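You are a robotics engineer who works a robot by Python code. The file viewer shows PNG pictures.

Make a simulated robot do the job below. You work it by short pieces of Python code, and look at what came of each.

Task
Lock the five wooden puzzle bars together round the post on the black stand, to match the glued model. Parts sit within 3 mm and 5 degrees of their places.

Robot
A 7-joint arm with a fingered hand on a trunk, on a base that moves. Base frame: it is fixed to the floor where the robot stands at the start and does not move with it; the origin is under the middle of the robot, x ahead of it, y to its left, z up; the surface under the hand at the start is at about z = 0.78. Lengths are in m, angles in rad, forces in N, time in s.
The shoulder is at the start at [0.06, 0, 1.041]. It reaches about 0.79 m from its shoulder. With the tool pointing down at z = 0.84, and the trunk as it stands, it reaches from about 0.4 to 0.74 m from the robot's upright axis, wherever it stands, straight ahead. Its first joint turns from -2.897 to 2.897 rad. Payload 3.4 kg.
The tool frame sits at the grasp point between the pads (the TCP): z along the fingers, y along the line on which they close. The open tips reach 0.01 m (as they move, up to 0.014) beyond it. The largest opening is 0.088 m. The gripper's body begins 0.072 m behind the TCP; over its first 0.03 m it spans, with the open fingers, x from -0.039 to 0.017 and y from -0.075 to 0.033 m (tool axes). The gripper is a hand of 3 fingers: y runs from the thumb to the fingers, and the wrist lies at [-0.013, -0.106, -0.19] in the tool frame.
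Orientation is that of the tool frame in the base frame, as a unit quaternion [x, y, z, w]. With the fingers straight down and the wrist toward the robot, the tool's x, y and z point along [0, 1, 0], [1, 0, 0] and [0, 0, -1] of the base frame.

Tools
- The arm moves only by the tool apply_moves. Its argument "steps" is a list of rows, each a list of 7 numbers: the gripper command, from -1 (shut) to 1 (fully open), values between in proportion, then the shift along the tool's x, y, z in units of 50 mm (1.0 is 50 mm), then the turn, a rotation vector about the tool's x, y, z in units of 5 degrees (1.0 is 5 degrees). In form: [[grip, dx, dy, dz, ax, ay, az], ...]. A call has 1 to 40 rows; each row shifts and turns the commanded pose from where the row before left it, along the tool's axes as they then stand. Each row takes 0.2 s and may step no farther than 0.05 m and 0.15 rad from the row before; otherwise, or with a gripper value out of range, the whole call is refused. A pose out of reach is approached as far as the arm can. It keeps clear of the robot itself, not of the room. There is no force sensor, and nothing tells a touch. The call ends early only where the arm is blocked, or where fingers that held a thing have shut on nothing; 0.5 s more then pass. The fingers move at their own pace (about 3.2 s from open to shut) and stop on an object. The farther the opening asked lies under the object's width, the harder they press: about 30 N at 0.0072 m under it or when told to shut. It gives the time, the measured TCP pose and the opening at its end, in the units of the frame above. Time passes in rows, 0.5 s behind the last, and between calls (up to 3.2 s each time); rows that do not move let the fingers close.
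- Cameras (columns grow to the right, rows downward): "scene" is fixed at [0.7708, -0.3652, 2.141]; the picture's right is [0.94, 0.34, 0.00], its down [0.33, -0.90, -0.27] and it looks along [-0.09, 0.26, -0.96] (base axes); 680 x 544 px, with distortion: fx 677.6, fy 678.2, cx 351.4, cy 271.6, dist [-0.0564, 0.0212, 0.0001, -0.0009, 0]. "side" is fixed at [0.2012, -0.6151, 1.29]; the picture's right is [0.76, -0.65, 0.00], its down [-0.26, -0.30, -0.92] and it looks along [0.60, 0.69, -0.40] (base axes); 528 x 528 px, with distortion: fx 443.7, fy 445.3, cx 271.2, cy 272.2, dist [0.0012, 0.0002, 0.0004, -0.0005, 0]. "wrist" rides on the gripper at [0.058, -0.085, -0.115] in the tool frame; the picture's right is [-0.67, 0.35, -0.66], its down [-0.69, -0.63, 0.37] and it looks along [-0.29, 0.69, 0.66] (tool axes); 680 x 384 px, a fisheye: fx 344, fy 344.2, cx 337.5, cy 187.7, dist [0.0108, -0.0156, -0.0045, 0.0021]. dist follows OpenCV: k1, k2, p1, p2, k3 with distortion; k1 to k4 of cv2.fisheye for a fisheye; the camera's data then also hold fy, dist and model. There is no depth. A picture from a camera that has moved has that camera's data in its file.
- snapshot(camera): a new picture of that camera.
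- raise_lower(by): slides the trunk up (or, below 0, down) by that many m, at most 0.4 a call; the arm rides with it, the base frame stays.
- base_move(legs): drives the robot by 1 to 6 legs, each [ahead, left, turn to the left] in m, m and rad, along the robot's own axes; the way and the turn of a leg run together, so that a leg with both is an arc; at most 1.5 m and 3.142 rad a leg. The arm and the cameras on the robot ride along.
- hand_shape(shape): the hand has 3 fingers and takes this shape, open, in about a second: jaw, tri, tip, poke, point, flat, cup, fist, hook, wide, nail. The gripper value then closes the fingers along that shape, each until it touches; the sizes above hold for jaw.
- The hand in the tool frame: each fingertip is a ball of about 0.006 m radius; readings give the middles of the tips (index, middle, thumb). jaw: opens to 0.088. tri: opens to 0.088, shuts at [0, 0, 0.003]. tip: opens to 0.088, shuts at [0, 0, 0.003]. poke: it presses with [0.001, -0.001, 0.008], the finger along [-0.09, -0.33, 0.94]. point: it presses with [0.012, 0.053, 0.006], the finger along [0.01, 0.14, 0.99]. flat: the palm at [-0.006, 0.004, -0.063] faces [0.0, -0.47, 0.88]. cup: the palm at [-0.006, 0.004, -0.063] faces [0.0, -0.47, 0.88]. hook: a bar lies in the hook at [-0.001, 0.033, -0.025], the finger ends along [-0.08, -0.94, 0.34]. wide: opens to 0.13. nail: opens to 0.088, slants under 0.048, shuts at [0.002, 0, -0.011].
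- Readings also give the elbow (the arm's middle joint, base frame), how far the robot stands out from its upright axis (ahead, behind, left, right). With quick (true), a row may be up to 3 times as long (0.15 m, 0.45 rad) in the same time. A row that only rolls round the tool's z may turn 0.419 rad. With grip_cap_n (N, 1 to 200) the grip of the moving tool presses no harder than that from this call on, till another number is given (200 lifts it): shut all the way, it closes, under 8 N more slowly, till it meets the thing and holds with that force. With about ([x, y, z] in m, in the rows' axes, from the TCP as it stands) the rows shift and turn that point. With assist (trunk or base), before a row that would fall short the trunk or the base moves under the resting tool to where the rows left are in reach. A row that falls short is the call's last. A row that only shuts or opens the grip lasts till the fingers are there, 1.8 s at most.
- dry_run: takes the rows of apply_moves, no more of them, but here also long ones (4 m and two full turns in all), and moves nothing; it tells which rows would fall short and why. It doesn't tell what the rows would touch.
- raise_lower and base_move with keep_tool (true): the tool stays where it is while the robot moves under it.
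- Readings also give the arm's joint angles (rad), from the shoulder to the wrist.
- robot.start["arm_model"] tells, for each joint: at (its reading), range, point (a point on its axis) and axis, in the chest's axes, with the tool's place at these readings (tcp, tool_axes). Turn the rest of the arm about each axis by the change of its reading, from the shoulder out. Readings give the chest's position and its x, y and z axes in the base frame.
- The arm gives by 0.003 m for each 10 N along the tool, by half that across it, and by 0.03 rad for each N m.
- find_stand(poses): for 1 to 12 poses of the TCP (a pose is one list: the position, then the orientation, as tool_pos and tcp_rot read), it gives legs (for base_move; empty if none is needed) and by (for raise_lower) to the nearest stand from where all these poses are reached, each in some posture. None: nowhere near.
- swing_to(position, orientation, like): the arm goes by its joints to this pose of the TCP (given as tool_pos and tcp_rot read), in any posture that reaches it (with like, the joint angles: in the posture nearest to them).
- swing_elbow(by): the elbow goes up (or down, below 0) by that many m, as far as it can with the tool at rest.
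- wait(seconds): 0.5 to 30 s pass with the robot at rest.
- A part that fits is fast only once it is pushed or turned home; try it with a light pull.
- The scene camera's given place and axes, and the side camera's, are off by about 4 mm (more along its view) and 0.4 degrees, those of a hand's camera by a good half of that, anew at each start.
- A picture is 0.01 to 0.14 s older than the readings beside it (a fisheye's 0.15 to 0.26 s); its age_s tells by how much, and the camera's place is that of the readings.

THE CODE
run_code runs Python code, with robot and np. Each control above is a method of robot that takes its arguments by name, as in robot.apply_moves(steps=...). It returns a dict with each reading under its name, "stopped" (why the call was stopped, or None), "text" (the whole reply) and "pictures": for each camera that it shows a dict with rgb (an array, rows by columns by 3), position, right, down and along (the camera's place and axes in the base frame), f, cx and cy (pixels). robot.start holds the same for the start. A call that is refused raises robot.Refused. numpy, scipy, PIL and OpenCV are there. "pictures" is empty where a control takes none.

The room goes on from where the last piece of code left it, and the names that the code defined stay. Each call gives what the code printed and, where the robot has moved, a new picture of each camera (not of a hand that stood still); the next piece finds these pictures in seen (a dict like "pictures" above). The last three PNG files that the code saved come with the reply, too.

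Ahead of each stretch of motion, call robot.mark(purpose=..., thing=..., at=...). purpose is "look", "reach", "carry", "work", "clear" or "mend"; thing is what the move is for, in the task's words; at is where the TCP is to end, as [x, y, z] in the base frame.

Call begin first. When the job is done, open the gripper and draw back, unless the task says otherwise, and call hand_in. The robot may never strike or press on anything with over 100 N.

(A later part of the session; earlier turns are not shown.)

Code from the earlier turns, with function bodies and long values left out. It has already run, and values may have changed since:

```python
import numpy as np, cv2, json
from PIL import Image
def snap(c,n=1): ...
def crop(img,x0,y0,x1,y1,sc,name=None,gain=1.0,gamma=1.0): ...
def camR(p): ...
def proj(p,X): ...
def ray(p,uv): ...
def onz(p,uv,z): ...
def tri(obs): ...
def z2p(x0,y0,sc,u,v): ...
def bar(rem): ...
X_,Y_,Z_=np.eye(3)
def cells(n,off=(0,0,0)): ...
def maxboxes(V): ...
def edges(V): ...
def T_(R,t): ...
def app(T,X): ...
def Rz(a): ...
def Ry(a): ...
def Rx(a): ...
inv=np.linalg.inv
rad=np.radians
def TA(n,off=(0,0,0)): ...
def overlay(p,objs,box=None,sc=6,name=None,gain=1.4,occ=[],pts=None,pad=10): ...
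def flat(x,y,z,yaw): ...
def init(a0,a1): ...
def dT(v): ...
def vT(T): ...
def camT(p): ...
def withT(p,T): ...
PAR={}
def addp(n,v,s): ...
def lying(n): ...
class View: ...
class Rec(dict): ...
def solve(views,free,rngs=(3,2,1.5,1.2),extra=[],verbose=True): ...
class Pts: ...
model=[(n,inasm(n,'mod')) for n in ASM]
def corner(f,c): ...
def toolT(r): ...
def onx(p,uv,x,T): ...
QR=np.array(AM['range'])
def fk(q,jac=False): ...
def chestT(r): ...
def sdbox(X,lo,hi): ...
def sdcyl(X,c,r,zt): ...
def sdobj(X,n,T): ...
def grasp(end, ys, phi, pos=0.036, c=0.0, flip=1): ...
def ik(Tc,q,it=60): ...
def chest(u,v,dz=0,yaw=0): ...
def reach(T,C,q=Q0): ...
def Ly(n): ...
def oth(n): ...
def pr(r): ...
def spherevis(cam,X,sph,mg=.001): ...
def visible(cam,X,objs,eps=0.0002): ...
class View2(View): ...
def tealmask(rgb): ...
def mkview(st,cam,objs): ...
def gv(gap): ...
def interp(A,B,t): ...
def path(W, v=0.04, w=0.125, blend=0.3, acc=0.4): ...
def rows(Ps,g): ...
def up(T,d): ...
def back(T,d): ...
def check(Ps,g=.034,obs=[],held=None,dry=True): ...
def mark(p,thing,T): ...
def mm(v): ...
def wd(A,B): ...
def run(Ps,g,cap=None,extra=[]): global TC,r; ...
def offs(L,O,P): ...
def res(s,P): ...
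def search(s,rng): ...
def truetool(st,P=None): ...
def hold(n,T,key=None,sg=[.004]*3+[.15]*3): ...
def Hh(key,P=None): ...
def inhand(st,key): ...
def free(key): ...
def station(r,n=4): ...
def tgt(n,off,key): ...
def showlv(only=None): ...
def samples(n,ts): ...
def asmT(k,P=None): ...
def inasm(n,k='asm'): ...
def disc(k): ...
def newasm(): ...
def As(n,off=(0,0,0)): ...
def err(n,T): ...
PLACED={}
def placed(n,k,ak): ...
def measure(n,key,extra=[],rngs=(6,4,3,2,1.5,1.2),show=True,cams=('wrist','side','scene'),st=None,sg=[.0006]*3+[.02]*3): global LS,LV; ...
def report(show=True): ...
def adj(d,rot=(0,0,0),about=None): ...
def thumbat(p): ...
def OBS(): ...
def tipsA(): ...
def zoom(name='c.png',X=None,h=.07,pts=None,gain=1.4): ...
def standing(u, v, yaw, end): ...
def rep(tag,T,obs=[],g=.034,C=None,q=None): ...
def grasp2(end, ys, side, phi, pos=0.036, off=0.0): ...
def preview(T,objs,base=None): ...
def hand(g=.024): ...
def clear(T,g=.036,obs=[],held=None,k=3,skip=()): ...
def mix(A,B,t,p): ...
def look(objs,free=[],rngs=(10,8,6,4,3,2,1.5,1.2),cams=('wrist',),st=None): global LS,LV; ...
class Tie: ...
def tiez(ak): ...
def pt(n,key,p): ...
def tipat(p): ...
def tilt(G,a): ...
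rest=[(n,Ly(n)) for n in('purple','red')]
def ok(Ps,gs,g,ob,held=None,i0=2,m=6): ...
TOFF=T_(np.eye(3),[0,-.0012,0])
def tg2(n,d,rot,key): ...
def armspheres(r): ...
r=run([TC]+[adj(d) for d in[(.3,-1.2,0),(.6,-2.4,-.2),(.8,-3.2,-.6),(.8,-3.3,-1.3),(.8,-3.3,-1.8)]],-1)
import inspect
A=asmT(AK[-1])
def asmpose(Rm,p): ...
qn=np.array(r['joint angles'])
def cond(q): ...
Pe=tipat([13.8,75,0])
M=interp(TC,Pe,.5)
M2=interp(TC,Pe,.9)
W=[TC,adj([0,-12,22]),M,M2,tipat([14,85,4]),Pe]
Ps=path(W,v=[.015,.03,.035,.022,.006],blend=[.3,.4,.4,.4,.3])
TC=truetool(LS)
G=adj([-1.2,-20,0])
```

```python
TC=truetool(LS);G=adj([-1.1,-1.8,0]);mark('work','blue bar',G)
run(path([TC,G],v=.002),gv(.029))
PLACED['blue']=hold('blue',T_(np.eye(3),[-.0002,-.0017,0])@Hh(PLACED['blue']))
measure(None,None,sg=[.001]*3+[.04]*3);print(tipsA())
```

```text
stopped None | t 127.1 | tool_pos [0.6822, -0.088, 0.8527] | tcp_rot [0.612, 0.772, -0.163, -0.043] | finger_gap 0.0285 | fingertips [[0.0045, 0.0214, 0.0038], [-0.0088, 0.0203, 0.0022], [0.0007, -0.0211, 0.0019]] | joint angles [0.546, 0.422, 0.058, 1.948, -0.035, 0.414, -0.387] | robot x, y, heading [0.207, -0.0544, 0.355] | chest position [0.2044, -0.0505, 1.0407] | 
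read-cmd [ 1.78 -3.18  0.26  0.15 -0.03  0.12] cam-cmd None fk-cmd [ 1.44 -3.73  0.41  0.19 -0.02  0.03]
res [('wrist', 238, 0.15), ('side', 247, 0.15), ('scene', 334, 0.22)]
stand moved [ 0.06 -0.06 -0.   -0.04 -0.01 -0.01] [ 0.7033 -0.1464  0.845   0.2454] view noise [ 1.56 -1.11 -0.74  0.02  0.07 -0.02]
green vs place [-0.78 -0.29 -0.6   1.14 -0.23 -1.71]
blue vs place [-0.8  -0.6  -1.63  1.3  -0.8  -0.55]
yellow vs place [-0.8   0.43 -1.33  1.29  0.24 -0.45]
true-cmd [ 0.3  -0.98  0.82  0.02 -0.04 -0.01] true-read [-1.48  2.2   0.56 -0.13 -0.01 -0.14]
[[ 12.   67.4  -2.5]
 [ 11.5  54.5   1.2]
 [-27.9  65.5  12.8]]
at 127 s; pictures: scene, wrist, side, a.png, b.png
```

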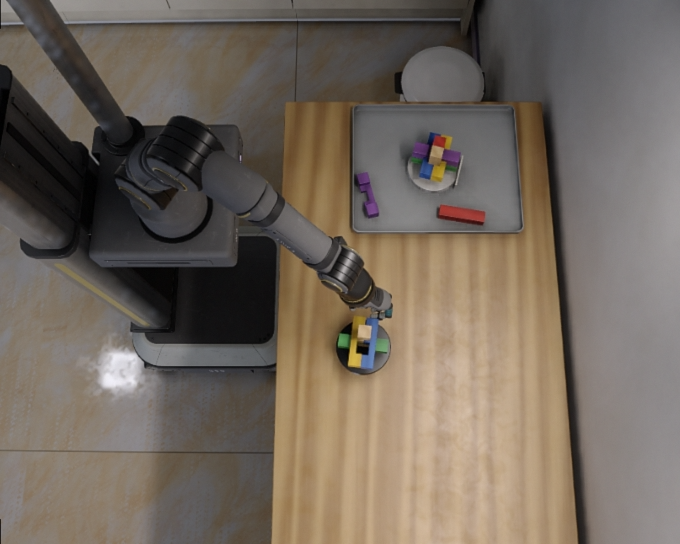

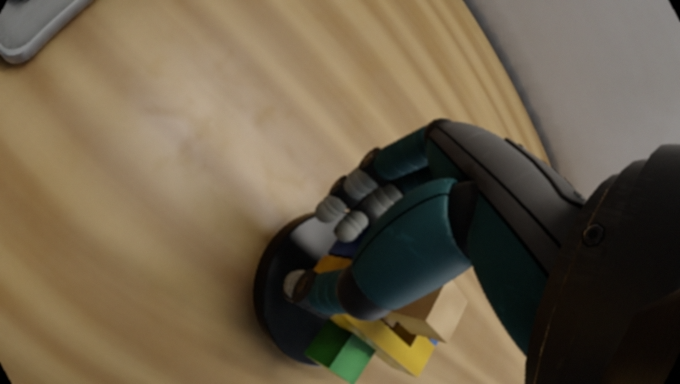

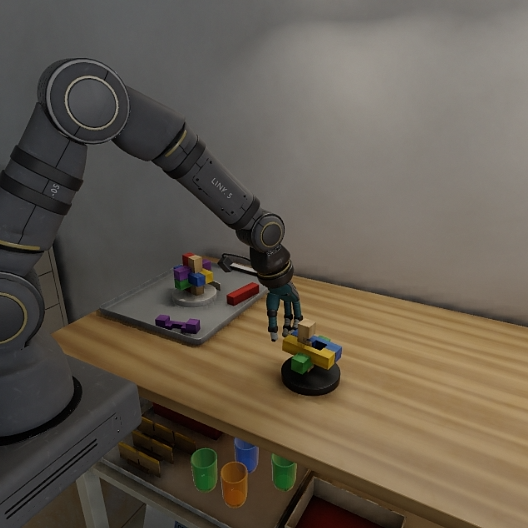

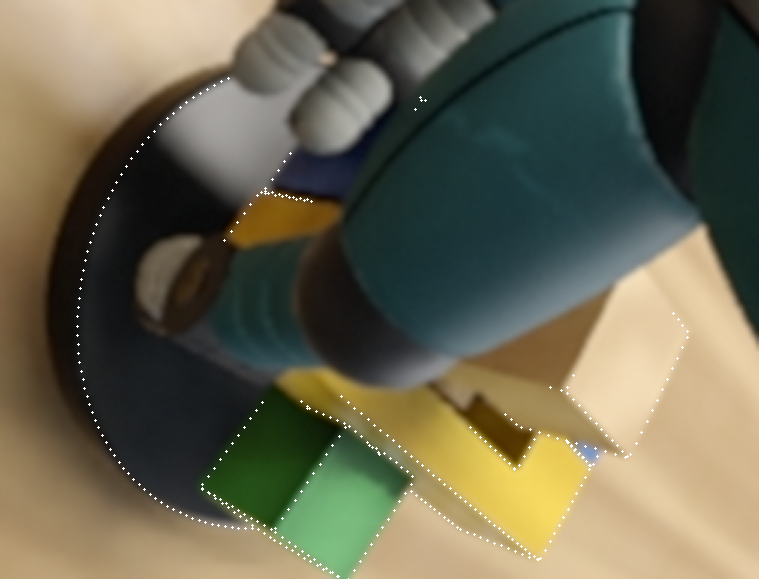

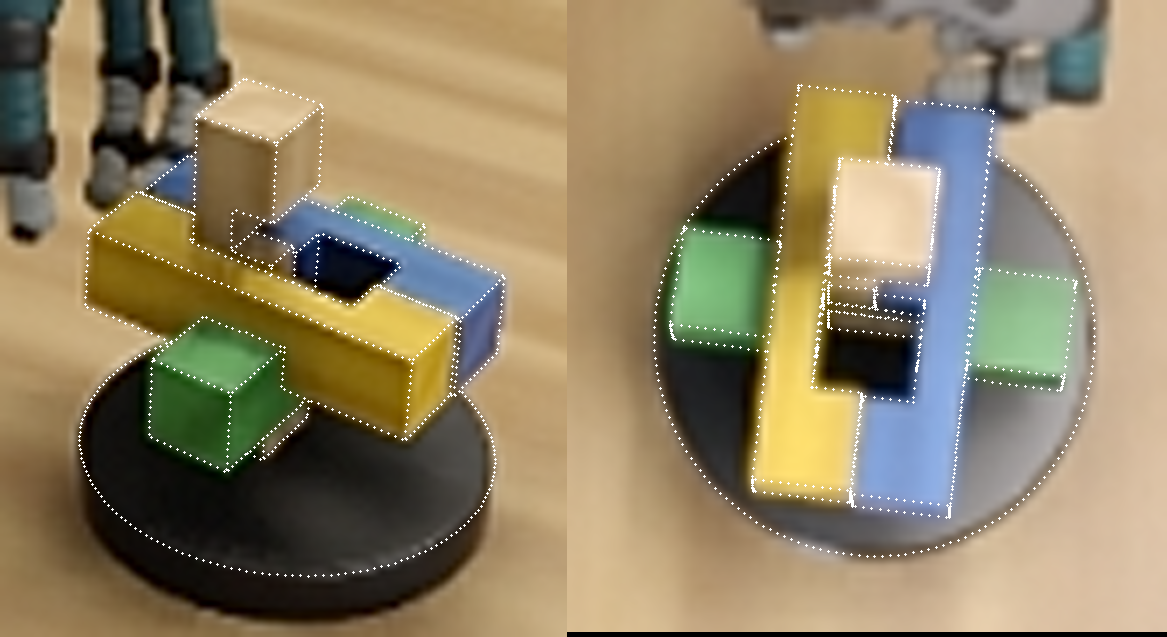

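```python
TC=truetool(LS);Cc=chestT(r);qn=np.array(r['joint angles']);print(QR.T.round(2))
obsT=[('red',Ly('red'))]+OBS()
for ph in(-35,-45):
    G=grasp(1,1,ph,pos=.034,c=.002)
    rep(f'pick {ph}',Ly('purple')@G,obsT,.036)
    for uv in[(.72,-.245),(.64,-.21)]:
        for yw in(-90,-60):
            S=standing(*uv,yw,-1);rep(f'  set {uv} {yw}',S@G,obsT,.036)
for ph in(25,35,45):
    G2=grasp(-1,1,ph,pos=.036,c=-.002,flip=-1)
    for uv in[(.72,-.245),(.64,-.21)]:
        for yw in(-90,-60):
            S=standing(*uv,yw,-1);rep(f'  regrasp {ph} {uv} {yw}',S@G2,obsT,.036)
    for off in(-.014,0): q=rep(f'place {ph} {off}',As('purple',[0,off,0])@G2,OBS(),.024);print(cond(q))
ims=[]
for G2 in(grasp(-1,1,35,pos=.036,c=-.002,flip=-1),grasp(1,-1,35,pos=.036,c=-.002,flip=-1)):
    ims.append(np.array(preview(As('purple',[0,-.014,0])@G2,[('post',As('post')),('purple',As('purple',[0,-.014,0]))]+OBS())))
Image.fromarray(np.vstack(ims).astype(np.uint8)).save('c.png')
```

```text
[[-2.86 -1.47 -2.57  0.03 -2.86 -2.01 -3.  ]
 [ 2.86  2.06  2.57  2.57  2.86  2.01  3.  ]]
pick -35 [(4, 'rim'), (4, 'table'), (59, 'model')] w [ 0.5  -0.02  0.96] 0.25 [-1.15  0.73 -0.79  2.32  0.76 -0.32 -0.62]
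  set (0.72, -0.245) -90 [(-23, 'post'), (-12, 'blue'), (-10, 'green')] w [ 0.61 -0.41  0.9 ] 0.81 [ 1.    1.25  0.52  1.28  0.79  0.92 -1.04]
  set (0.72, -0.245) -60 [(1, 'table'), (38, 'green'), (38, 'post')] w [ 0.71 -0.44  0.9 ] -0.019 [ 0.76  1.53  0.5   0.6   0.46  1.51 -0.92]
  set (0.64, -0.21) -90 [(-13, 'yellow'), (0, 'blue'), (1, 'table')] w [ 0.53 -0.38  0.9 ] 0.82 [ 1.23  1.1   0.6   1.75  0.85  0.77 -1.27]
  set (0.64, -0.21) -60 [(-23, 'post'), (-21, 'blue'), (-2, 'green')] w [ 0.63 -0.41  0.9 ] 0.72 [ 0.96  1.29  0.54  1.2   0.45  1.29 -1.08]
pick -45 [(3, 'table'), (4, 'rim'), (57, 'model')] w [0.49 0.01 0.94] 0.29 [-1.48  1.07 -1.    2.28  0.84 -0.16 -0.45]
  set (0.72, -0.245) -90 [(-21, 'post'), (2, 'blue'), (2, 'table')] w [ 0.61 -0.39  0.92] 0.92 [ 1.    1.14  0.54  1.4   0.75  0.75 -1.08]
  set (0.72, -0.245) -60 [(2, 'table'), (39, 'green'), (40, 'post')] w [ 0.7  -0.42  0.92] 0.47 [ 0.71  1.53  0.46  0.51  0.44  1.47 -0.98]
  set (0.64, -0.21) -90 [(2, 'table'), (2, 'yellow'), (11, 'blue')] w [ 0.53 -0.36  0.92] 0.71 [ 1.27  1.02  0.68  1.85  0.8   0.58 -1.29]
  set (0.64, -0.21) -60 [(-23, 'post'), (-4, 'blue'), (2, 'table')] w [ 0.62 -0.39  0.92] 0.9 [ 0.99  1.16  0.56  1.37  0.43  1.11 -1.17]
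  regrasp 25 (0.72, -0.245) -90 [(54, 'rim'), (59, 'table'), (97, 'red')] w [ 0.61 -0.07  0.96] 0.67 [-1.08  1.35 -1.17  1.89 -0.75  0.16  0.98]
  regrasp 25 (0.72, -0.245) -60 [(54, 'rim'), (62, 'table'), (95, 'blue')] w [ 0.54 -0.15  0.96] 0.35 [-0.64  0.79 -0.75  2.21  0.23 -0.78 -0.84]
  regrasp 25 (0.64, -0.21) -90 [(58, 'rim'), (62, 'table'), (116, 'model')] w [ 0.53 -0.04  0.96] 0.36 [-1.42  1.34 -1.2   2.21 -0.61  0.14  0.96]
  regrasp 25 (0.64, -0.21) -60 [(62, 'table'), (67, 'rim'), (107, 'yellow')] w [ 0.46 -0.11  0.96] 0.04 [-0.88  0.67 -0.8   2.53  0.38 -0.92 -0.89]
place 25 -0.014 [(3, 'blue'), (5, 'green'), (13, 'post')] w [ 0.72 -0.51  1.03] -0.055 [ 0.71  1.54  0.47  0.1  -0.08  2.01 -1.85]
0.012
place 25 0 [(3, 'blue'), (7, 'green'), (11, 'post')] w [ 0.73 -0.5   1.03] -0.048 [ 0.69  1.54  0.47  0.11 -0.07  2.01 -1.83]
0.011
  regrasp 35 (0.72, -0.245) -90 [(72, 'table'), (76, 'rim'), (105, 'blue')] w [ 0.61 -0.09  0.98] 0.64 [-1.03  1.2  -1.17  1.93 -0.49  0.06  0.68]
  regrasp 35 (0.72, -0.245) -60 [(72, 'table'), (77, 'rim'), (94, 'blue')] w [ 0.55 -0.17  0.98] 0.37 [-0.5   0.64 -0.68  2.19  0.03 -0.62 -0.75]
  regrasp 35 (0.64, -0.21) -90 [(72, 'table'), (78, 'rim'), (119, 'yellow')] w [ 0.53 -0.06  0.98] 0.31 [-1.37  1.2  -1.24  2.25 -0.31  0.03  0.62]
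  regrasp 35 (0.64, -0.21) -60 [(70, 'rim'), (72, 'table'), (107, 'yellow')] w [ 0.47 -0.13  0.98] 0.04 [-0.68  0.45 -0.71  2.52  0.21 -0.77 -0.91]
place 35 -0.014 [(4, 'blue'), (4, 'green'), (13, 'post')] w [ 0.75 -0.52  1.01] -0.089 [ 0.67  1.59  0.4   0.03 -0.07  2.01 -1.77]
0.018
place 35 0 [(4, 'blue'), (6, 'green'), (12, 'post')] w [ 0.75 -0.5   1.01] -0.083 [ 0.65  1.59  0.41  0.03 -0.06  2.01 -1.75]
0.018
  regrasp 45 (0.72, -0.245) -90 [(73, 'table'), (97, 'rim'), (105, 'blue')] w [ 0.61 -0.11  1.01] 0.62 [-0.91  0.99 -1.09  1.95 -0.41  0.01  0.5 ]
  regrasp 45 (0.72, -0.245) -60 [(73, 'table'), (94, 'blue'), (94, 'rim')] w [ 0.56 -0.19  1.01] 0.42 [-0.27  0.52 -0.5   2.14 -0.21 -0.45 -0.61]
  regrasp 45 (0.64, -0.21) -90 [(73, 'table'), (80, 'rim'), (119, 'yellow')] w [ 0.53 -0.08  1.01] 0.28 [-1.28  0.98 -1.24  2.28 -0.17 -0.04  0.38]
  regrasp 45 (0.64, -0.21) -60 [(72, 'rim'), (73, 'table'), (107, 'yellow')] w [ 0.48 -0.15  1.01] 0.07 [-0.43  0.31 -0.56  2.49  0.02 -0.57 -0.84]
place 45 -0.014 [(3, 'green'), (5, 'blue'), (14, 'post')] w [ 0.78 -0.52  0.99] -0.123 [ 0.65  1.61  0.35  0.03 -0.06  2.01 -1.69]
0.018
place 45 0 [(5, 'blue'), (6, 'green'), (13, 'post')] w [ 0.78 -0.5   0.99] -0.118 [ 0.64  1.61  0.36  0.03 -0.05  2.01 -1.66]
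0.018
at 127 s; pictures: c.png
```

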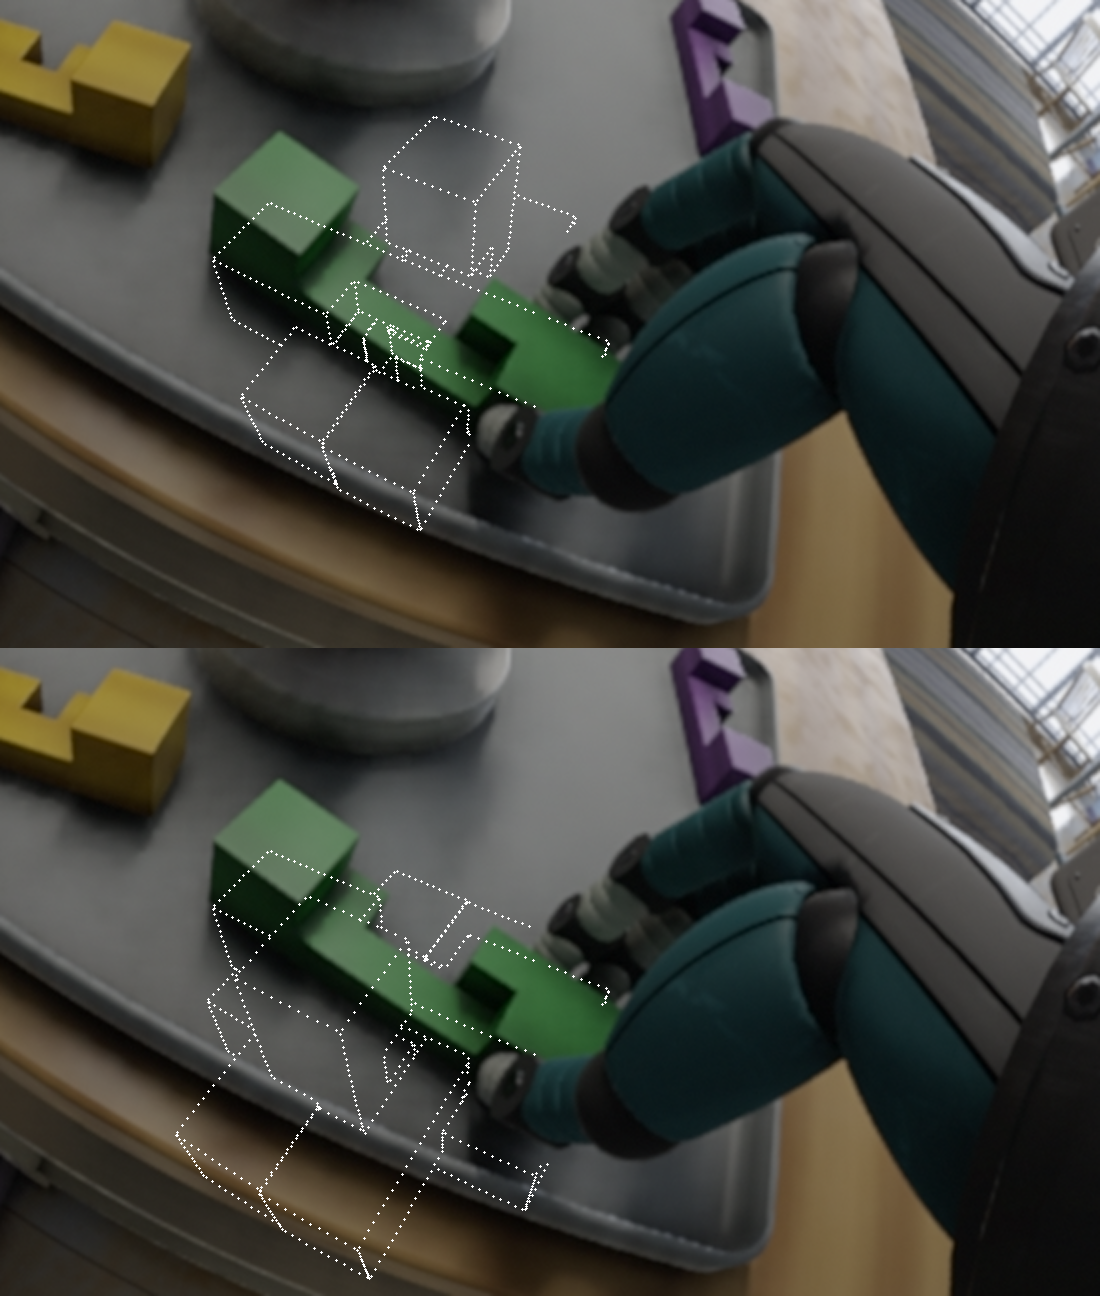

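```python
G1=grasp(1,1,48,pos=.036,c=.0015)@TOFF;G2=grasp(1,-1,38,pos=.037,c=-.002,flip=-1)@TOFF
q1=rep('pick',Ly('purple')@G1,obsT,.036)
for off in(-.014,0): q=rep(f'place {off}',As('purple',[0,off,0])@G2,OBS(),.024);print(cond(q))
print(clear(As('purple')@G2,.032,OBS()))
for uv in[(.72,-.245),(.68,-.22),(.62,-.21),(.55,-.21)]:
    for yw in(200,215,230,245):
        S=standing(*uv,yw,1);qa=rep(f'set {uv} {yw}',S@G1,obsT,.036);qb=rep(f'   regrasp',S@G2,obsT,.036);print('      ',cond(qa),cond(qb))
```

```text
pick [(2, 'table'), (6, 'rim'), (56, 'yellow')] w [ 0.56 -0.26  0.92] 0.62 [ 1.13  1.06  0.78  1.95  0.72  0.53 -1.26]
place -0.014 [(4, 'yellow'), (10, 'green'), (18, 'post')] w [ 0.46 -0.27  1.  ] 0.15 [ 0.65  0.32  0.05  2.42  0.63 -0.55  0.6 ]
0.044
place 0 [(4, 'yellow'), (6, 'green'), (18, 'post')] w [ 0.46 -0.26  1.  ] 0.12 [ 0.58  0.31  0.03  2.44  0.68 -0.56  0.59]
0.044
[(4, 'yellow'), (8, 'green'), (18, 'post')]
set (0.72, -0.245) 200 [(6, 'post'), (43, 'blue'), (48, 'yellow')] w [ 0.64 -0.39  1.02] 0.51 [ 1.3   1.42  1.32  1.36 -0.4   1.13 -2.49]
   regrasp [(67, 'red'), (68, 'model'), (73, 'table')] w [ 0.82 -0.09  0.99] -0.016 [-0.21  1.41 -0.59  0.54 -0.34  1.72  0.87]
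       0.072 0.024
set (0.72, -0.245) 215 [(35, 'post'), (52, 'blue'), (55, 'green')] w [ 0.68 -0.4   1.02] 0.3 [ 1.11  1.44  1.27  1.04 -0.36  1.45 -2.7 ]
   regrasp [(37, 'model'), (67, 'red'), (73, 'table')] w [ 0.78 -0.07  0.99] 0.6 [-0.36  1.28 -0.64  0.86 -0.41  1.41  0.81]
       0.056 0.045
set (0.72, -0.245) 230 [(72, 'green'), (73, 'table'), (74, 'post')] w [ 0.72 -0.41  1.02] 0.06 [ 0.81  1.49  1.15  0.56 -0.32  1.83 -2.95]
   regrasp [(34, 'model'), (73, 'table'), (74, 'red')] w [ 0.73 -0.06  0.99] 0.95 [-0.52  1.1  -0.67  1.26 -0.54  1.06  0.83]
       0.025 0.065
set (0.72, -0.245) 245 [(73, 'table'), (74, 'blue'), (80, 'post')] w [ 0.77 -0.4   1.02] -0.079 [ 0.74  1.5   1.16  0.5  -0.42  1.91 -3.  ]
   regrasp [(47, 'model'), (73, 'table'), (94, 'rim')] w [ 0.68 -0.07  0.99] 1.01 [-0.65  0.98 -0.73  1.56 -0.72  0.74  0.88]
       0.021 0.068
set (0.68, -0.22) 200 [(9, 'post'), (42, 'yellow'), (47, 'blue')] w [ 0.6  -0.36  1.02] 0.59 [ 1.47  1.41  1.37  1.64 -0.47  1.03 -2.41]
   regrasp [(34, 'model'), (67, 'red'), (73, 'table')] w [ 0.78 -0.07  0.99] 0.37 [-0.36  1.3  -0.66  0.83 -0.29  1.63  0.93]
       0.084 0.045
set (0.68, -0.22) 215 [(6, 'post'), (43, 'blue'), (46, 'yellow')] w [ 0.64 -0.38  1.02] 0.38 [ 1.31  1.42  1.34  1.4  -0.42  1.32 -2.62]
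   regrasp [(24, 'model'), (73, 'table'), (75, 'red')] w [ 0.74 -0.05  0.99] 0.7 [-0.54  1.14 -0.7   1.2  -0.38  1.31  0.89]
       0.075 0.065
set (0.68, -0.22) 230 [(33, 'post'), (52, 'blue'), (55, 'green')] w [ 0.68 -0.38  1.02] 0.19 [ 1.12  1.44  1.29  1.12 -0.41  1.6  -2.82]
   regrasp [(30, 'model'), (73, 'table'), (82, 'rim')] w [ 0.69 -0.04  0.99] 0.99 [-0.68  1.01 -0.72  1.49 -0.54  1.02  0.91]
       0.063 0.074
set (0.68, -0.22) 245 [(70, 'green'), (72, 'post'), (73, 'table')] w [ 0.73 -0.38  1.02] -0.005 [ 0.89  1.49  1.28  0.78 -0.49  1.91 -3.  ]
   regrasp [(64, 'model'), (73, 'table'), (84, 'rim')] w [ 0.64 -0.04  0.99] 0.81 [-0.81  0.91 -0.79  1.75 -0.73  0.73  0.97]
       0.042 0.071
set (0.62, -0.21) 200 [(59, 'post'), (64, 'green'), (67, 'yellow')] w [ 0.54 -0.35  1.02] 0.63 [ 1.7   1.41  1.41  1.92 -0.53  0.99 -2.37]
   regrasp [(35, 'model'), (73, 'table'), (74, 'rim')] w [ 0.72 -0.06  0.99] 0.58 [-0.59  1.1  -0.75  1.33 -0.26  1.43  1.  ]
       0.093 0.074
set (0.62, -0.21) 215 [(23, 'post'), (46, 'yellow'), (54, 'green')] w [ 0.58 -0.37  1.02] 0.43 [ 1.55  1.42  1.39  1.71 -0.48  1.25 -2.57]
   regrasp [(41, 'model'), (73, 'table'), (76, 'rim')] w [ 0.68 -0.04  0.99] 0.83 [-0.74  1.   -0.77  1.57 -0.39  1.18  0.98]
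       0.089 0.081
set (0.62, -0.21) 230 [(6, 'post'), (43, 'blue'), (43, 'yellow')] w [ 0.62 -0.37  1.02] 0.25 [ 1.38  1.42  1.36  1.51 -0.47  1.5  -2.75]
   regrasp [(73, 'table'), (74, 'model'), (77, 'rim')] w [ 0.63 -0.03  0.99] 0.76 [-0.87  0.89 -0.79  1.8  -0.57  0.94  1.02]
       0.083 0.082
set (0.62, -0.21) 245 [(18, 'post'), (45, 'blue'), (54, 'green')] w [ 0.67 -0.37  1.02] 0.08 [ 1.21  1.43  1.32  1.3  -0.49  1.73 -2.93]
   regrasp [(73, 'table'), (79, 'rim'), (108, 'blue')] w [ 0.58 -0.03  0.99] 0.54 [-1.01  0.82 -0.87  2.02 -0.79  0.69  1.11]
       0.076 0.072
set (0.55, -0.21) 200 [(73, 'table'), (88, 'yellow'), (89, 'rim')] w [ 0.47 -0.35  1.02] 0.41 [ 1.97  1.41  1.43  2.15 -0.57  1.01 -2.39]
   regrasp [(73, 'table'), (75, 'model'), (82, 'rim')] w [ 0.65 -0.06  0.99] 0.74 [-0.79  0.94 -0.82  1.73 -0.27  1.27  1.08]
       0.1 0.09
set (0.55, -0.21) 215 [(73, 'table'), (80, 'green'), (85, 'yellow')] w [ 0.51 -0.37  1.02] 0.43 [ 1.82  1.42  1.42  1.98 -0.53  1.24 -2.57]
   regrasp [(73, 'table'), (81, 'rim'), (91, 'yellow')] w [ 0.61 -0.04  0.99] 0.64 [-0.92  0.85 -0.83  1.92 -0.43  1.07  1.09]
       0.1 0.089
set (0.55, -0.21) 230 [(47, 'post'), (58, 'green'), (60, 'yellow')] w [ 0.55 -0.37  1.02] 0.28 [ 1.66  1.42  1.4   1.81 -0.52  1.46 -2.73]
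   regrasp [(73, 'table'), (81, 'rim'), (97, 'yellow')] w [ 0.56 -0.03  0.99] 0.45 [-1.05  0.75 -0.86  2.11 -0.65  0.87  1.17]
       0.098 0.084
set (0.55, -0.21) 245 [(12, 'post'), (43, 'yellow'), (50, 'blue')] w [ 0.6  -0.37  1.02] 0.12 [ 1.49  1.41  1.37  1.66 -0.54  1.66 -2.88]
   regrasp [(73, 'table'), (89, 'rim'), (104, 'yellow')] w [ 0.51 -0.03  0.99] 0.26 [-1.23  0.7  -0.96  2.31 -0.89  0.66  1.29]
       0.095 0.071
at 127 s; pictures: none, as the robot has not moved
```

```python
print(rest,[k for k in PAR if not k[0] in 'hsa' or not k[-1].isdigit()]);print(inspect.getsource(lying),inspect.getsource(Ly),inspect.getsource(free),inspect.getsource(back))
TC=truetool(LS);Gp=Ly('purple')@G1;Pre=up(back(Gp,.010),.020)
M=interp(TC,Pre,.45);M[2,3]=.868
Ps=path([TC,adj([0,22,3]),M,Pre],v=[.015,.035,.025]);check(Ps,.036,obsT+[('purple',Ly('purple'))])
if ok(Ps,gv(.036),.036,obsT+[('purple',Ly('purple'))],i0=2,m=5):
    mark('reach','purple bar',Gp);run(Ps,[gv(.029)]*2+[gv(.036)])
```

```text
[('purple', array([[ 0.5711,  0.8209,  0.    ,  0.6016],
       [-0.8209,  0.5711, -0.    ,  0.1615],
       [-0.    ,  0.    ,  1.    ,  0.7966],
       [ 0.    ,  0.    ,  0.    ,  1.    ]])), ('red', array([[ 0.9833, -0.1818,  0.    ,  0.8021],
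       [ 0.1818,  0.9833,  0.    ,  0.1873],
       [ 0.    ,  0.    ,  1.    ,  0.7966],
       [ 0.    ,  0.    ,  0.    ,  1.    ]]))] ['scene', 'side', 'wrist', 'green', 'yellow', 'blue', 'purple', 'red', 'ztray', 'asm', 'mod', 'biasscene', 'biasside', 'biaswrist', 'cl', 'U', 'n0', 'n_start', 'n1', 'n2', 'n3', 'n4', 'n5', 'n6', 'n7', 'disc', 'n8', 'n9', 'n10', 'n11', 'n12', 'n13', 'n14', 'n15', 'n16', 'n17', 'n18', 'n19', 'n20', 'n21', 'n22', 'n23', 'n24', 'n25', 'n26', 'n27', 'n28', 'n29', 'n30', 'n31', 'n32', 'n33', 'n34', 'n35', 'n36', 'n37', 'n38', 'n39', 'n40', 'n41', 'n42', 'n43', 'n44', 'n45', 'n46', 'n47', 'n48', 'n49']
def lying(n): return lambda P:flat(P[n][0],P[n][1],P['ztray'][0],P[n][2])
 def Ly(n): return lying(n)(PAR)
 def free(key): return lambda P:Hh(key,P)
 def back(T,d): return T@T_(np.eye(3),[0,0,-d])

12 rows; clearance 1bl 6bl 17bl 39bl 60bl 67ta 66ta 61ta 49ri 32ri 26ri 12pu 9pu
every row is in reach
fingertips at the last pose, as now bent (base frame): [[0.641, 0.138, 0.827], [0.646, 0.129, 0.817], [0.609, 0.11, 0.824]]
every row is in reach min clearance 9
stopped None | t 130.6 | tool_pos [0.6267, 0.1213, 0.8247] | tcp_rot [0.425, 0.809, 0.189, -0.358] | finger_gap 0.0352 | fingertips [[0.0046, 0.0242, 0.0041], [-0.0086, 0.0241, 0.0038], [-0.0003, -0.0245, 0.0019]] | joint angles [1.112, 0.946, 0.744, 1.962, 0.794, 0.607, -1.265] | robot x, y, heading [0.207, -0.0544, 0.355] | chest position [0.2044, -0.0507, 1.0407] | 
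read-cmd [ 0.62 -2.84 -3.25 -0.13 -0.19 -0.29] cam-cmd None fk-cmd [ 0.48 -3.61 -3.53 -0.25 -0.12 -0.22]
at 131 s; pictures: scene, wrist, side
```

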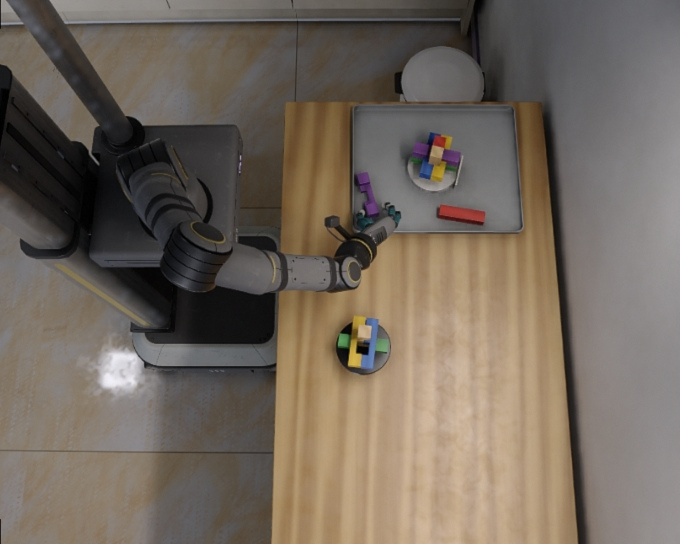

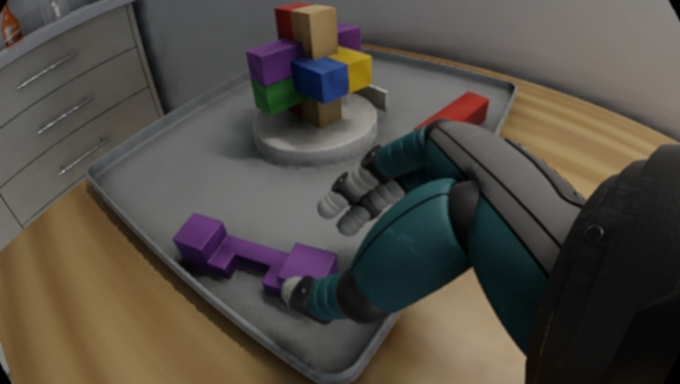

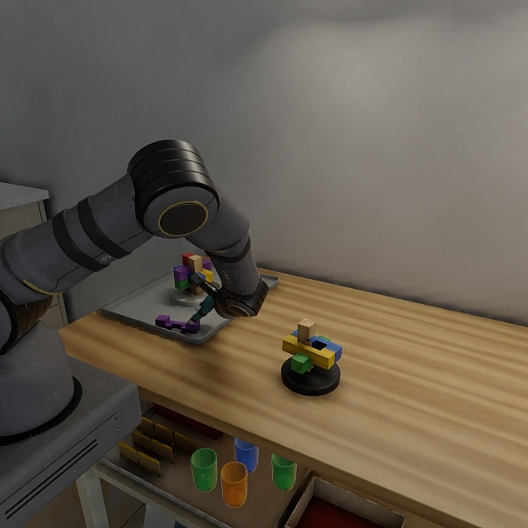

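```python
look([('purple',lying('purple'))]+model)
TC=truetool(LS);Gp=Ly('purple')@G1;print(wd(TC,Gp))
Ps=path([TC,up(Gp,.012),Gp],v=[.012,.007]);check(Ps,.036,[('purple',Ly('purple'))])
```

```text
res [('wrist', 512, 0.24)]
noise [ 1.74 -0.2   0.36  0.07 -0.02  0.04] true-cmd [ 0.31 -0.61 -1.75 -0.35 -0.13 -0.19] true-read [-0.31  2.23  1.5  -0.22  0.06  0.1 ] []
[ 4.56 -6.71 24.94 -0.35 -0.13 -0.19]
5 rows; clearance 8pu 6pu 5pu 5pu 4ta 2ta
every row is in reach
fingertips at the last pose, as now bent (base frame): [[0.638, 0.147, 0.802], [0.644, 0.138, 0.792], [0.601, 0.115, 0.799]]
at 131 s; pictures: scene, wrist, side, a.png
```

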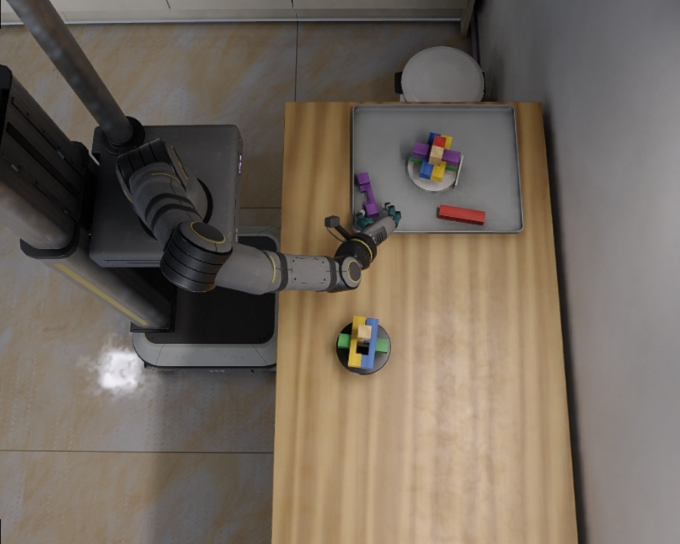

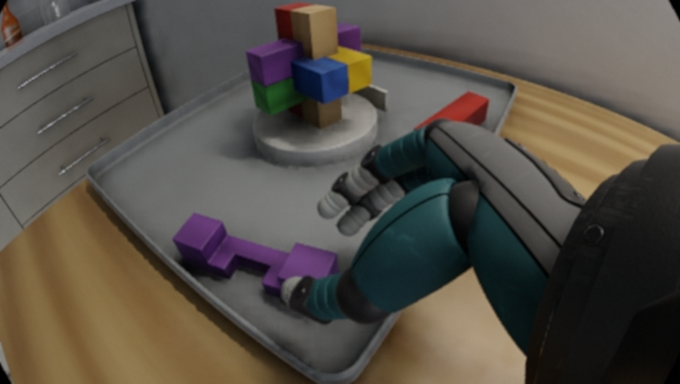

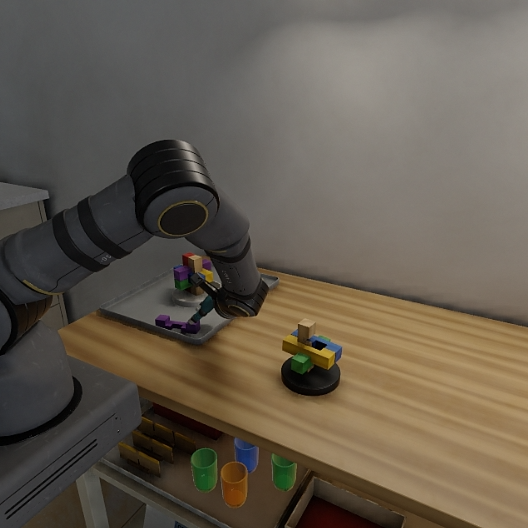

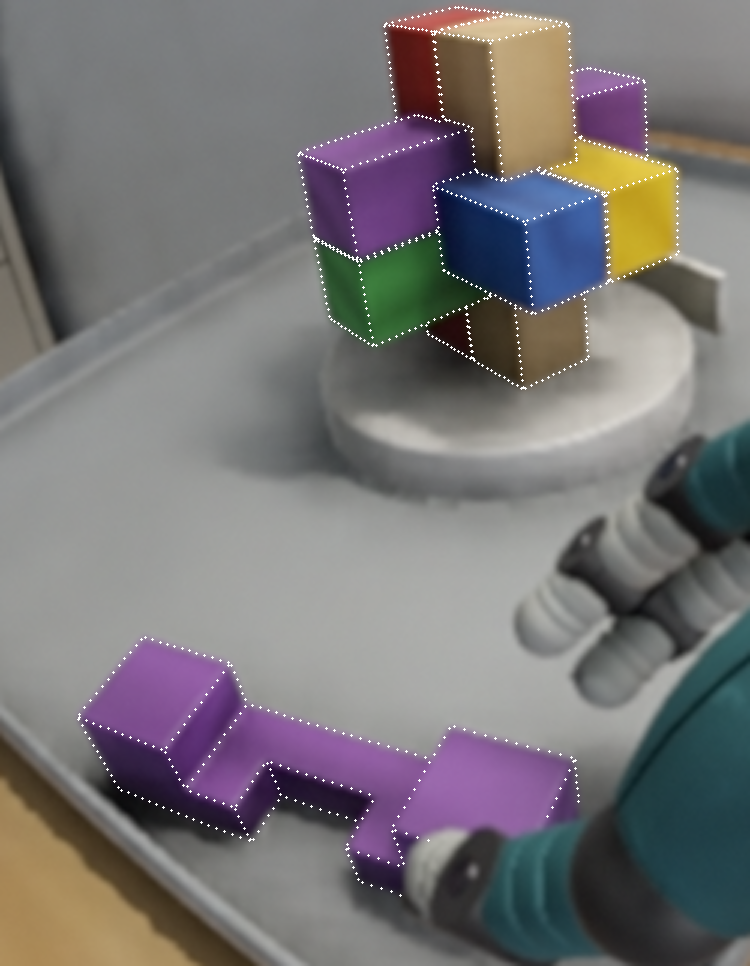

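```python
mark('reach','purple bar',Gp);run(Ps,gv(.036),cap=15,extra=[[-1,0,0,0,0,0,0]])
st=station(r,5);hk=hold('purple',inv(G1))
look([('purple',inhand(st,hk))]+model,free=[hk],st=st,cams=('wrist','side','scene'))
print('bar moved',wd(truetool(LS)@Hh(hk),Ly('purple')));print((app(inv(Hh(hk)),r['fingertips'])*1000).round(1))
```

```text
stopped None | t 133.5 | tool_pos [0.6218, 0.1281, 0.7991] | tcp_rot [0.421, 0.81, 0.189, -0.362] | finger_gap 0.017 | fingertips [[0.005, 0.0133, 0.0042], [-0.0093, 0.0133, 0.0035], [0.0008, -0.0176, 0.0021]] | joint angles [1.098, 1.037, 0.73, 1.943, 0.789, 0.571, -1.321] | robot x, y, heading [0.207, -0.0544, 0.355] | chest position [0.2044, -0.0507, 1.0407] | 
read-cmd [-0.03 -2.14 -2.16  0.21  0.05  0.21] cam-cmd None fk-cmd [-0.45 -3.15 -1.24  0.34  0.01  0.25]
res [('wrist', 438, 0.24), ('side', 255, 0.21), ('scene', 382, 0.18)]
noise [ 0.98 -1.02  1.14 -0.01 -0.07 -0.01] true-cmd [-0.96 -1.24 -1.37  0.12  0.05  0.24] true-read [-0.93  0.9   0.79 -0.09  0.    0.02] [('h82', array([-1.51, -2.65,  0.47, -0.19,  0.35,  0.99]))]
bar moved [-4.14 -1.61 -0.81  0.3   0.41  1.23]
[[ 32.5  14.2   5.3]
 [ 42.6  14.   -4.8]
 [ 36.3 -16.8   3.5]]
at 134 s; pictures: scene, wrist, side, a.png, b.png
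```

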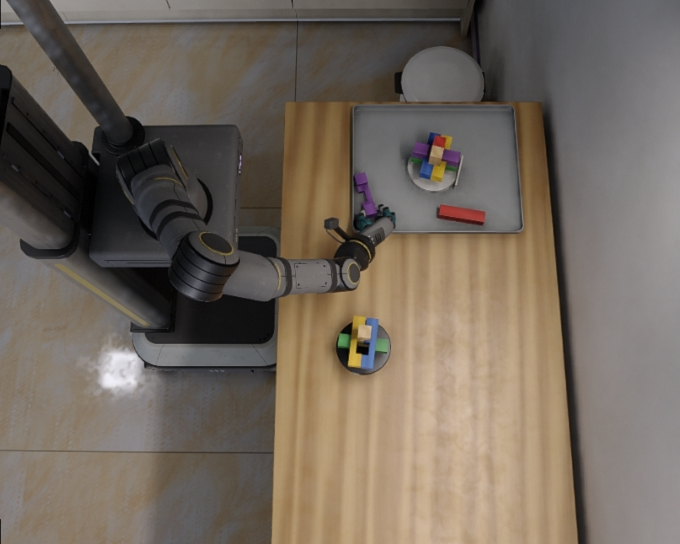

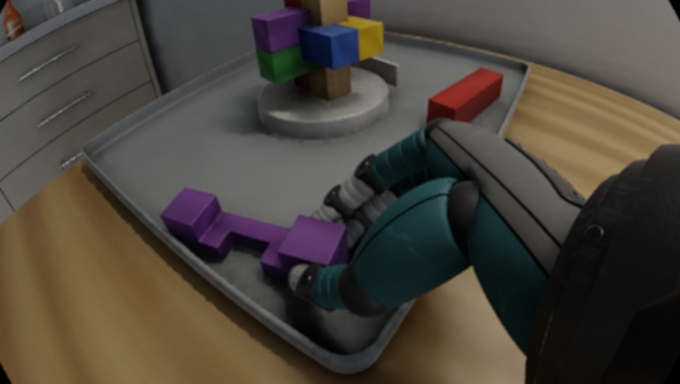

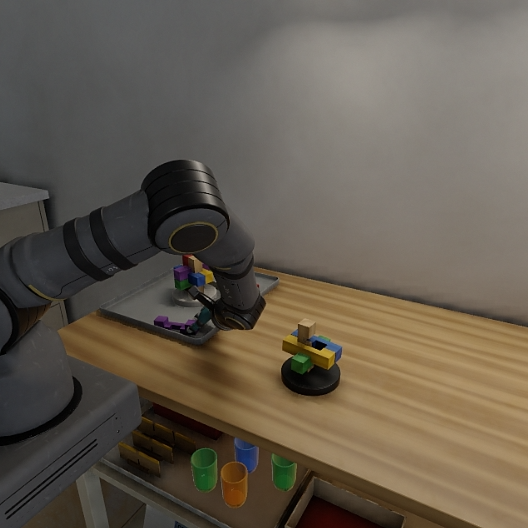

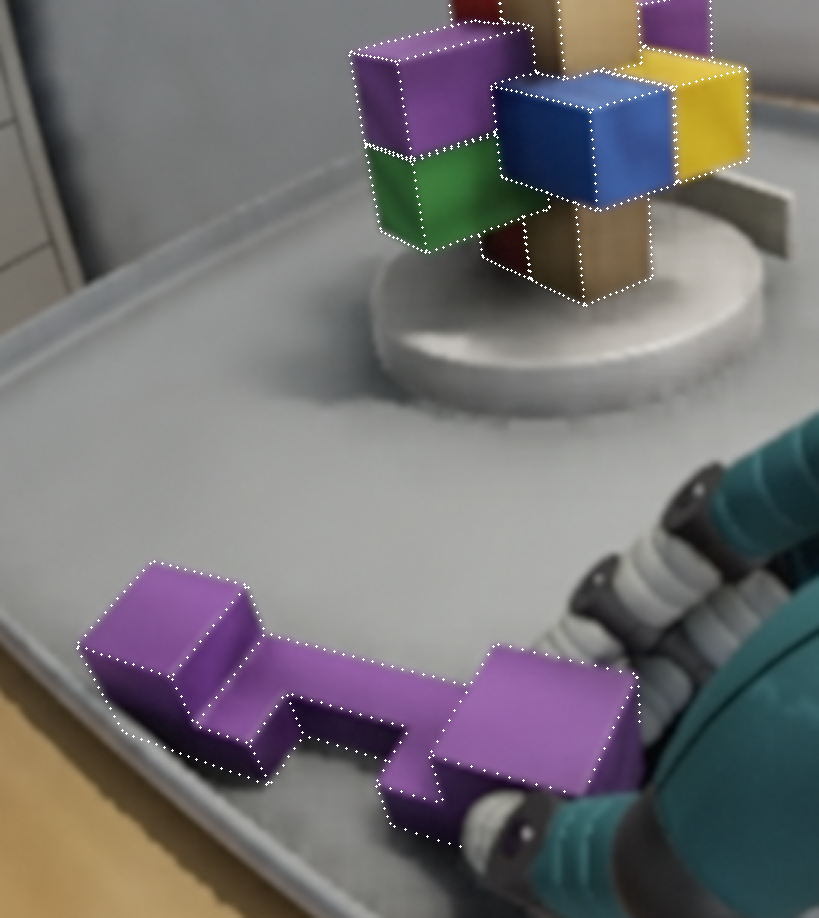

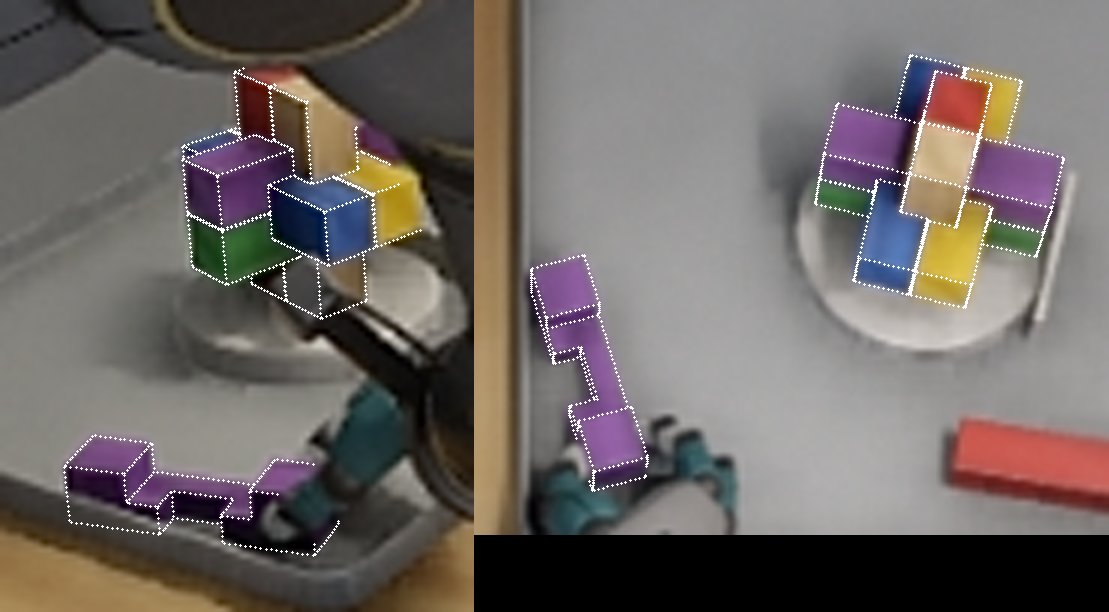

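```python
TC=truetool(LS);Cc=chestT(r);qn=np.array(r['joint angles'])
SP=standing(.585,-.215,188,1);Gs=SP@inv(Hh(hk));rep('set',Gs,obsT);rep('re',SP@G2,obsT)
M=mix(TC,Gs,.6,[.60,-.17,.895])
Ps=path([TC,up(TC,.035),M,up(Gs,.025),up(Gs,.007)],v=[.015,.03,.025,.01],w=.12)
check(Ps,.024,obsT,('purple',Hh(hk)))
q=qn
for T in Ps[::3]: m,q=reach(T,Cc,q);print(m,q.round(2),cond(q))
if ok(Ps,-1,.024,obsT,('purple',Hh(hk)),i0=3,m=5):
    mark('carry','purple bar',Gs);run(Ps,-1,cap=15)
    st=station(r,5);hk=hold('purple',Hh(hk))
    look([('purple',inhand(st,hk))],free=[hk],st=st,cams=('wrist','side','scene'))
    print('bar vs standing',wd(truetool(LS)@Hh(hk),SP))
```

```text
set [(75, 'table'), (77, 'rim'), (79, 'yellow')] w [ 0.48 -0.34  1.01] 0.39 [ 1.94  1.4   1.42  2.17 -0.6   0.8  -2.22]
re [(60, 'model'), (73, 'table'), (77, 'rim')] w [ 0.72 -0.09  0.99] 0.49 [-0.56  1.08 -0.76  1.39 -0.18  1.51  1.07]
22 rows; clearance -2ri -2ri 5ri 21ri 21ri 20ri 20ri 20ri 20ri 21ri 21ri 21ri 21ri 20ri 19ri 19ri 24ri 23ta 23ta 24ta 19ta 11ta 7ta
every row is in reach
fingertips at the last pose, as now bent (base frame): [[0.613, 0.008, 0.869], [0.621, 0.013, 0.879], [0.63, -0.018, 0.873]]
0.62 [ 1.13  1.06  0.77  1.95  0.72  0.54 -1.27] 0.071
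0.57 [ 1.16  0.94  0.81  1.99  0.74  0.58 -1.23] 0.071
0.55 [ 1.3   0.91  0.94  2.02  0.54  0.61 -1.4 ] 0.078
0.52 [ 1.48  0.95  1.12  2.05  0.28  0.62 -1.51] 0.087
0.48 [ 1.65  1.05  1.3   2.08 -0.03  0.66 -1.61] 0.095
0.44 [ 1.79  1.18  1.42  2.12 -0.29  0.73 -1.77] 0.097
0.4 [ 1.9   1.31  1.48  2.16 -0.49  0.79 -2.01] 0.097
0.39 [ 1.94  1.39  1.45  2.18 -0.59  0.82 -2.2 ] 0.095
every row is in reach min clearance 7
stopped None | t 138.4 | tool_pos [0.6204, -0.004, 0.8757] | tcp_rot [-0.226, 0.904, 0.097, 0.35] | finger_gap 0.0181 | fingertips [[0.005, 0.0128, 0.0027], [-0.0093, 0.0133, 0.0035], [0.0008, -0.0176, 0.0021]] | joint angles [1.845, 0.997, 1.25, 2.166, 0.03, 0.721, -2.714] | robot x, y, heading [0.207, -0.0544, 0.355] | chest position [0.2041, -0.0509, 1.0411] | 
read-cmd [ 1.38 -2.82  1.23  0.1  -0.2   0.06] cam-cmd None fk-cmd [ 0.72 -2.88  0.6   0.28 -0.07 -0.  ]
res [('wrist', 196, 0.23), ('side', 70, 0.23), ('scene', 52, 0.18)]
noise [-0.93 -0.87 -0.88  0.   -0.01 -0.  ] true-cmd [ 1.77 -1.68  1.59  0.28 -0.27 -0.1 ] true-read [ 0.4   1.15  0.36  0.18 -0.06 -0.16] [('h83', array([ 0.06, -0.14,  0.51, -0.04,  0.45, -0.6 ]))]
bar vs standing [ 1.58 -1.86  8.68  0.6   0.41 -0.14]
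at 138 s; pictures: scene, wrist, side, a.png, b.png
```

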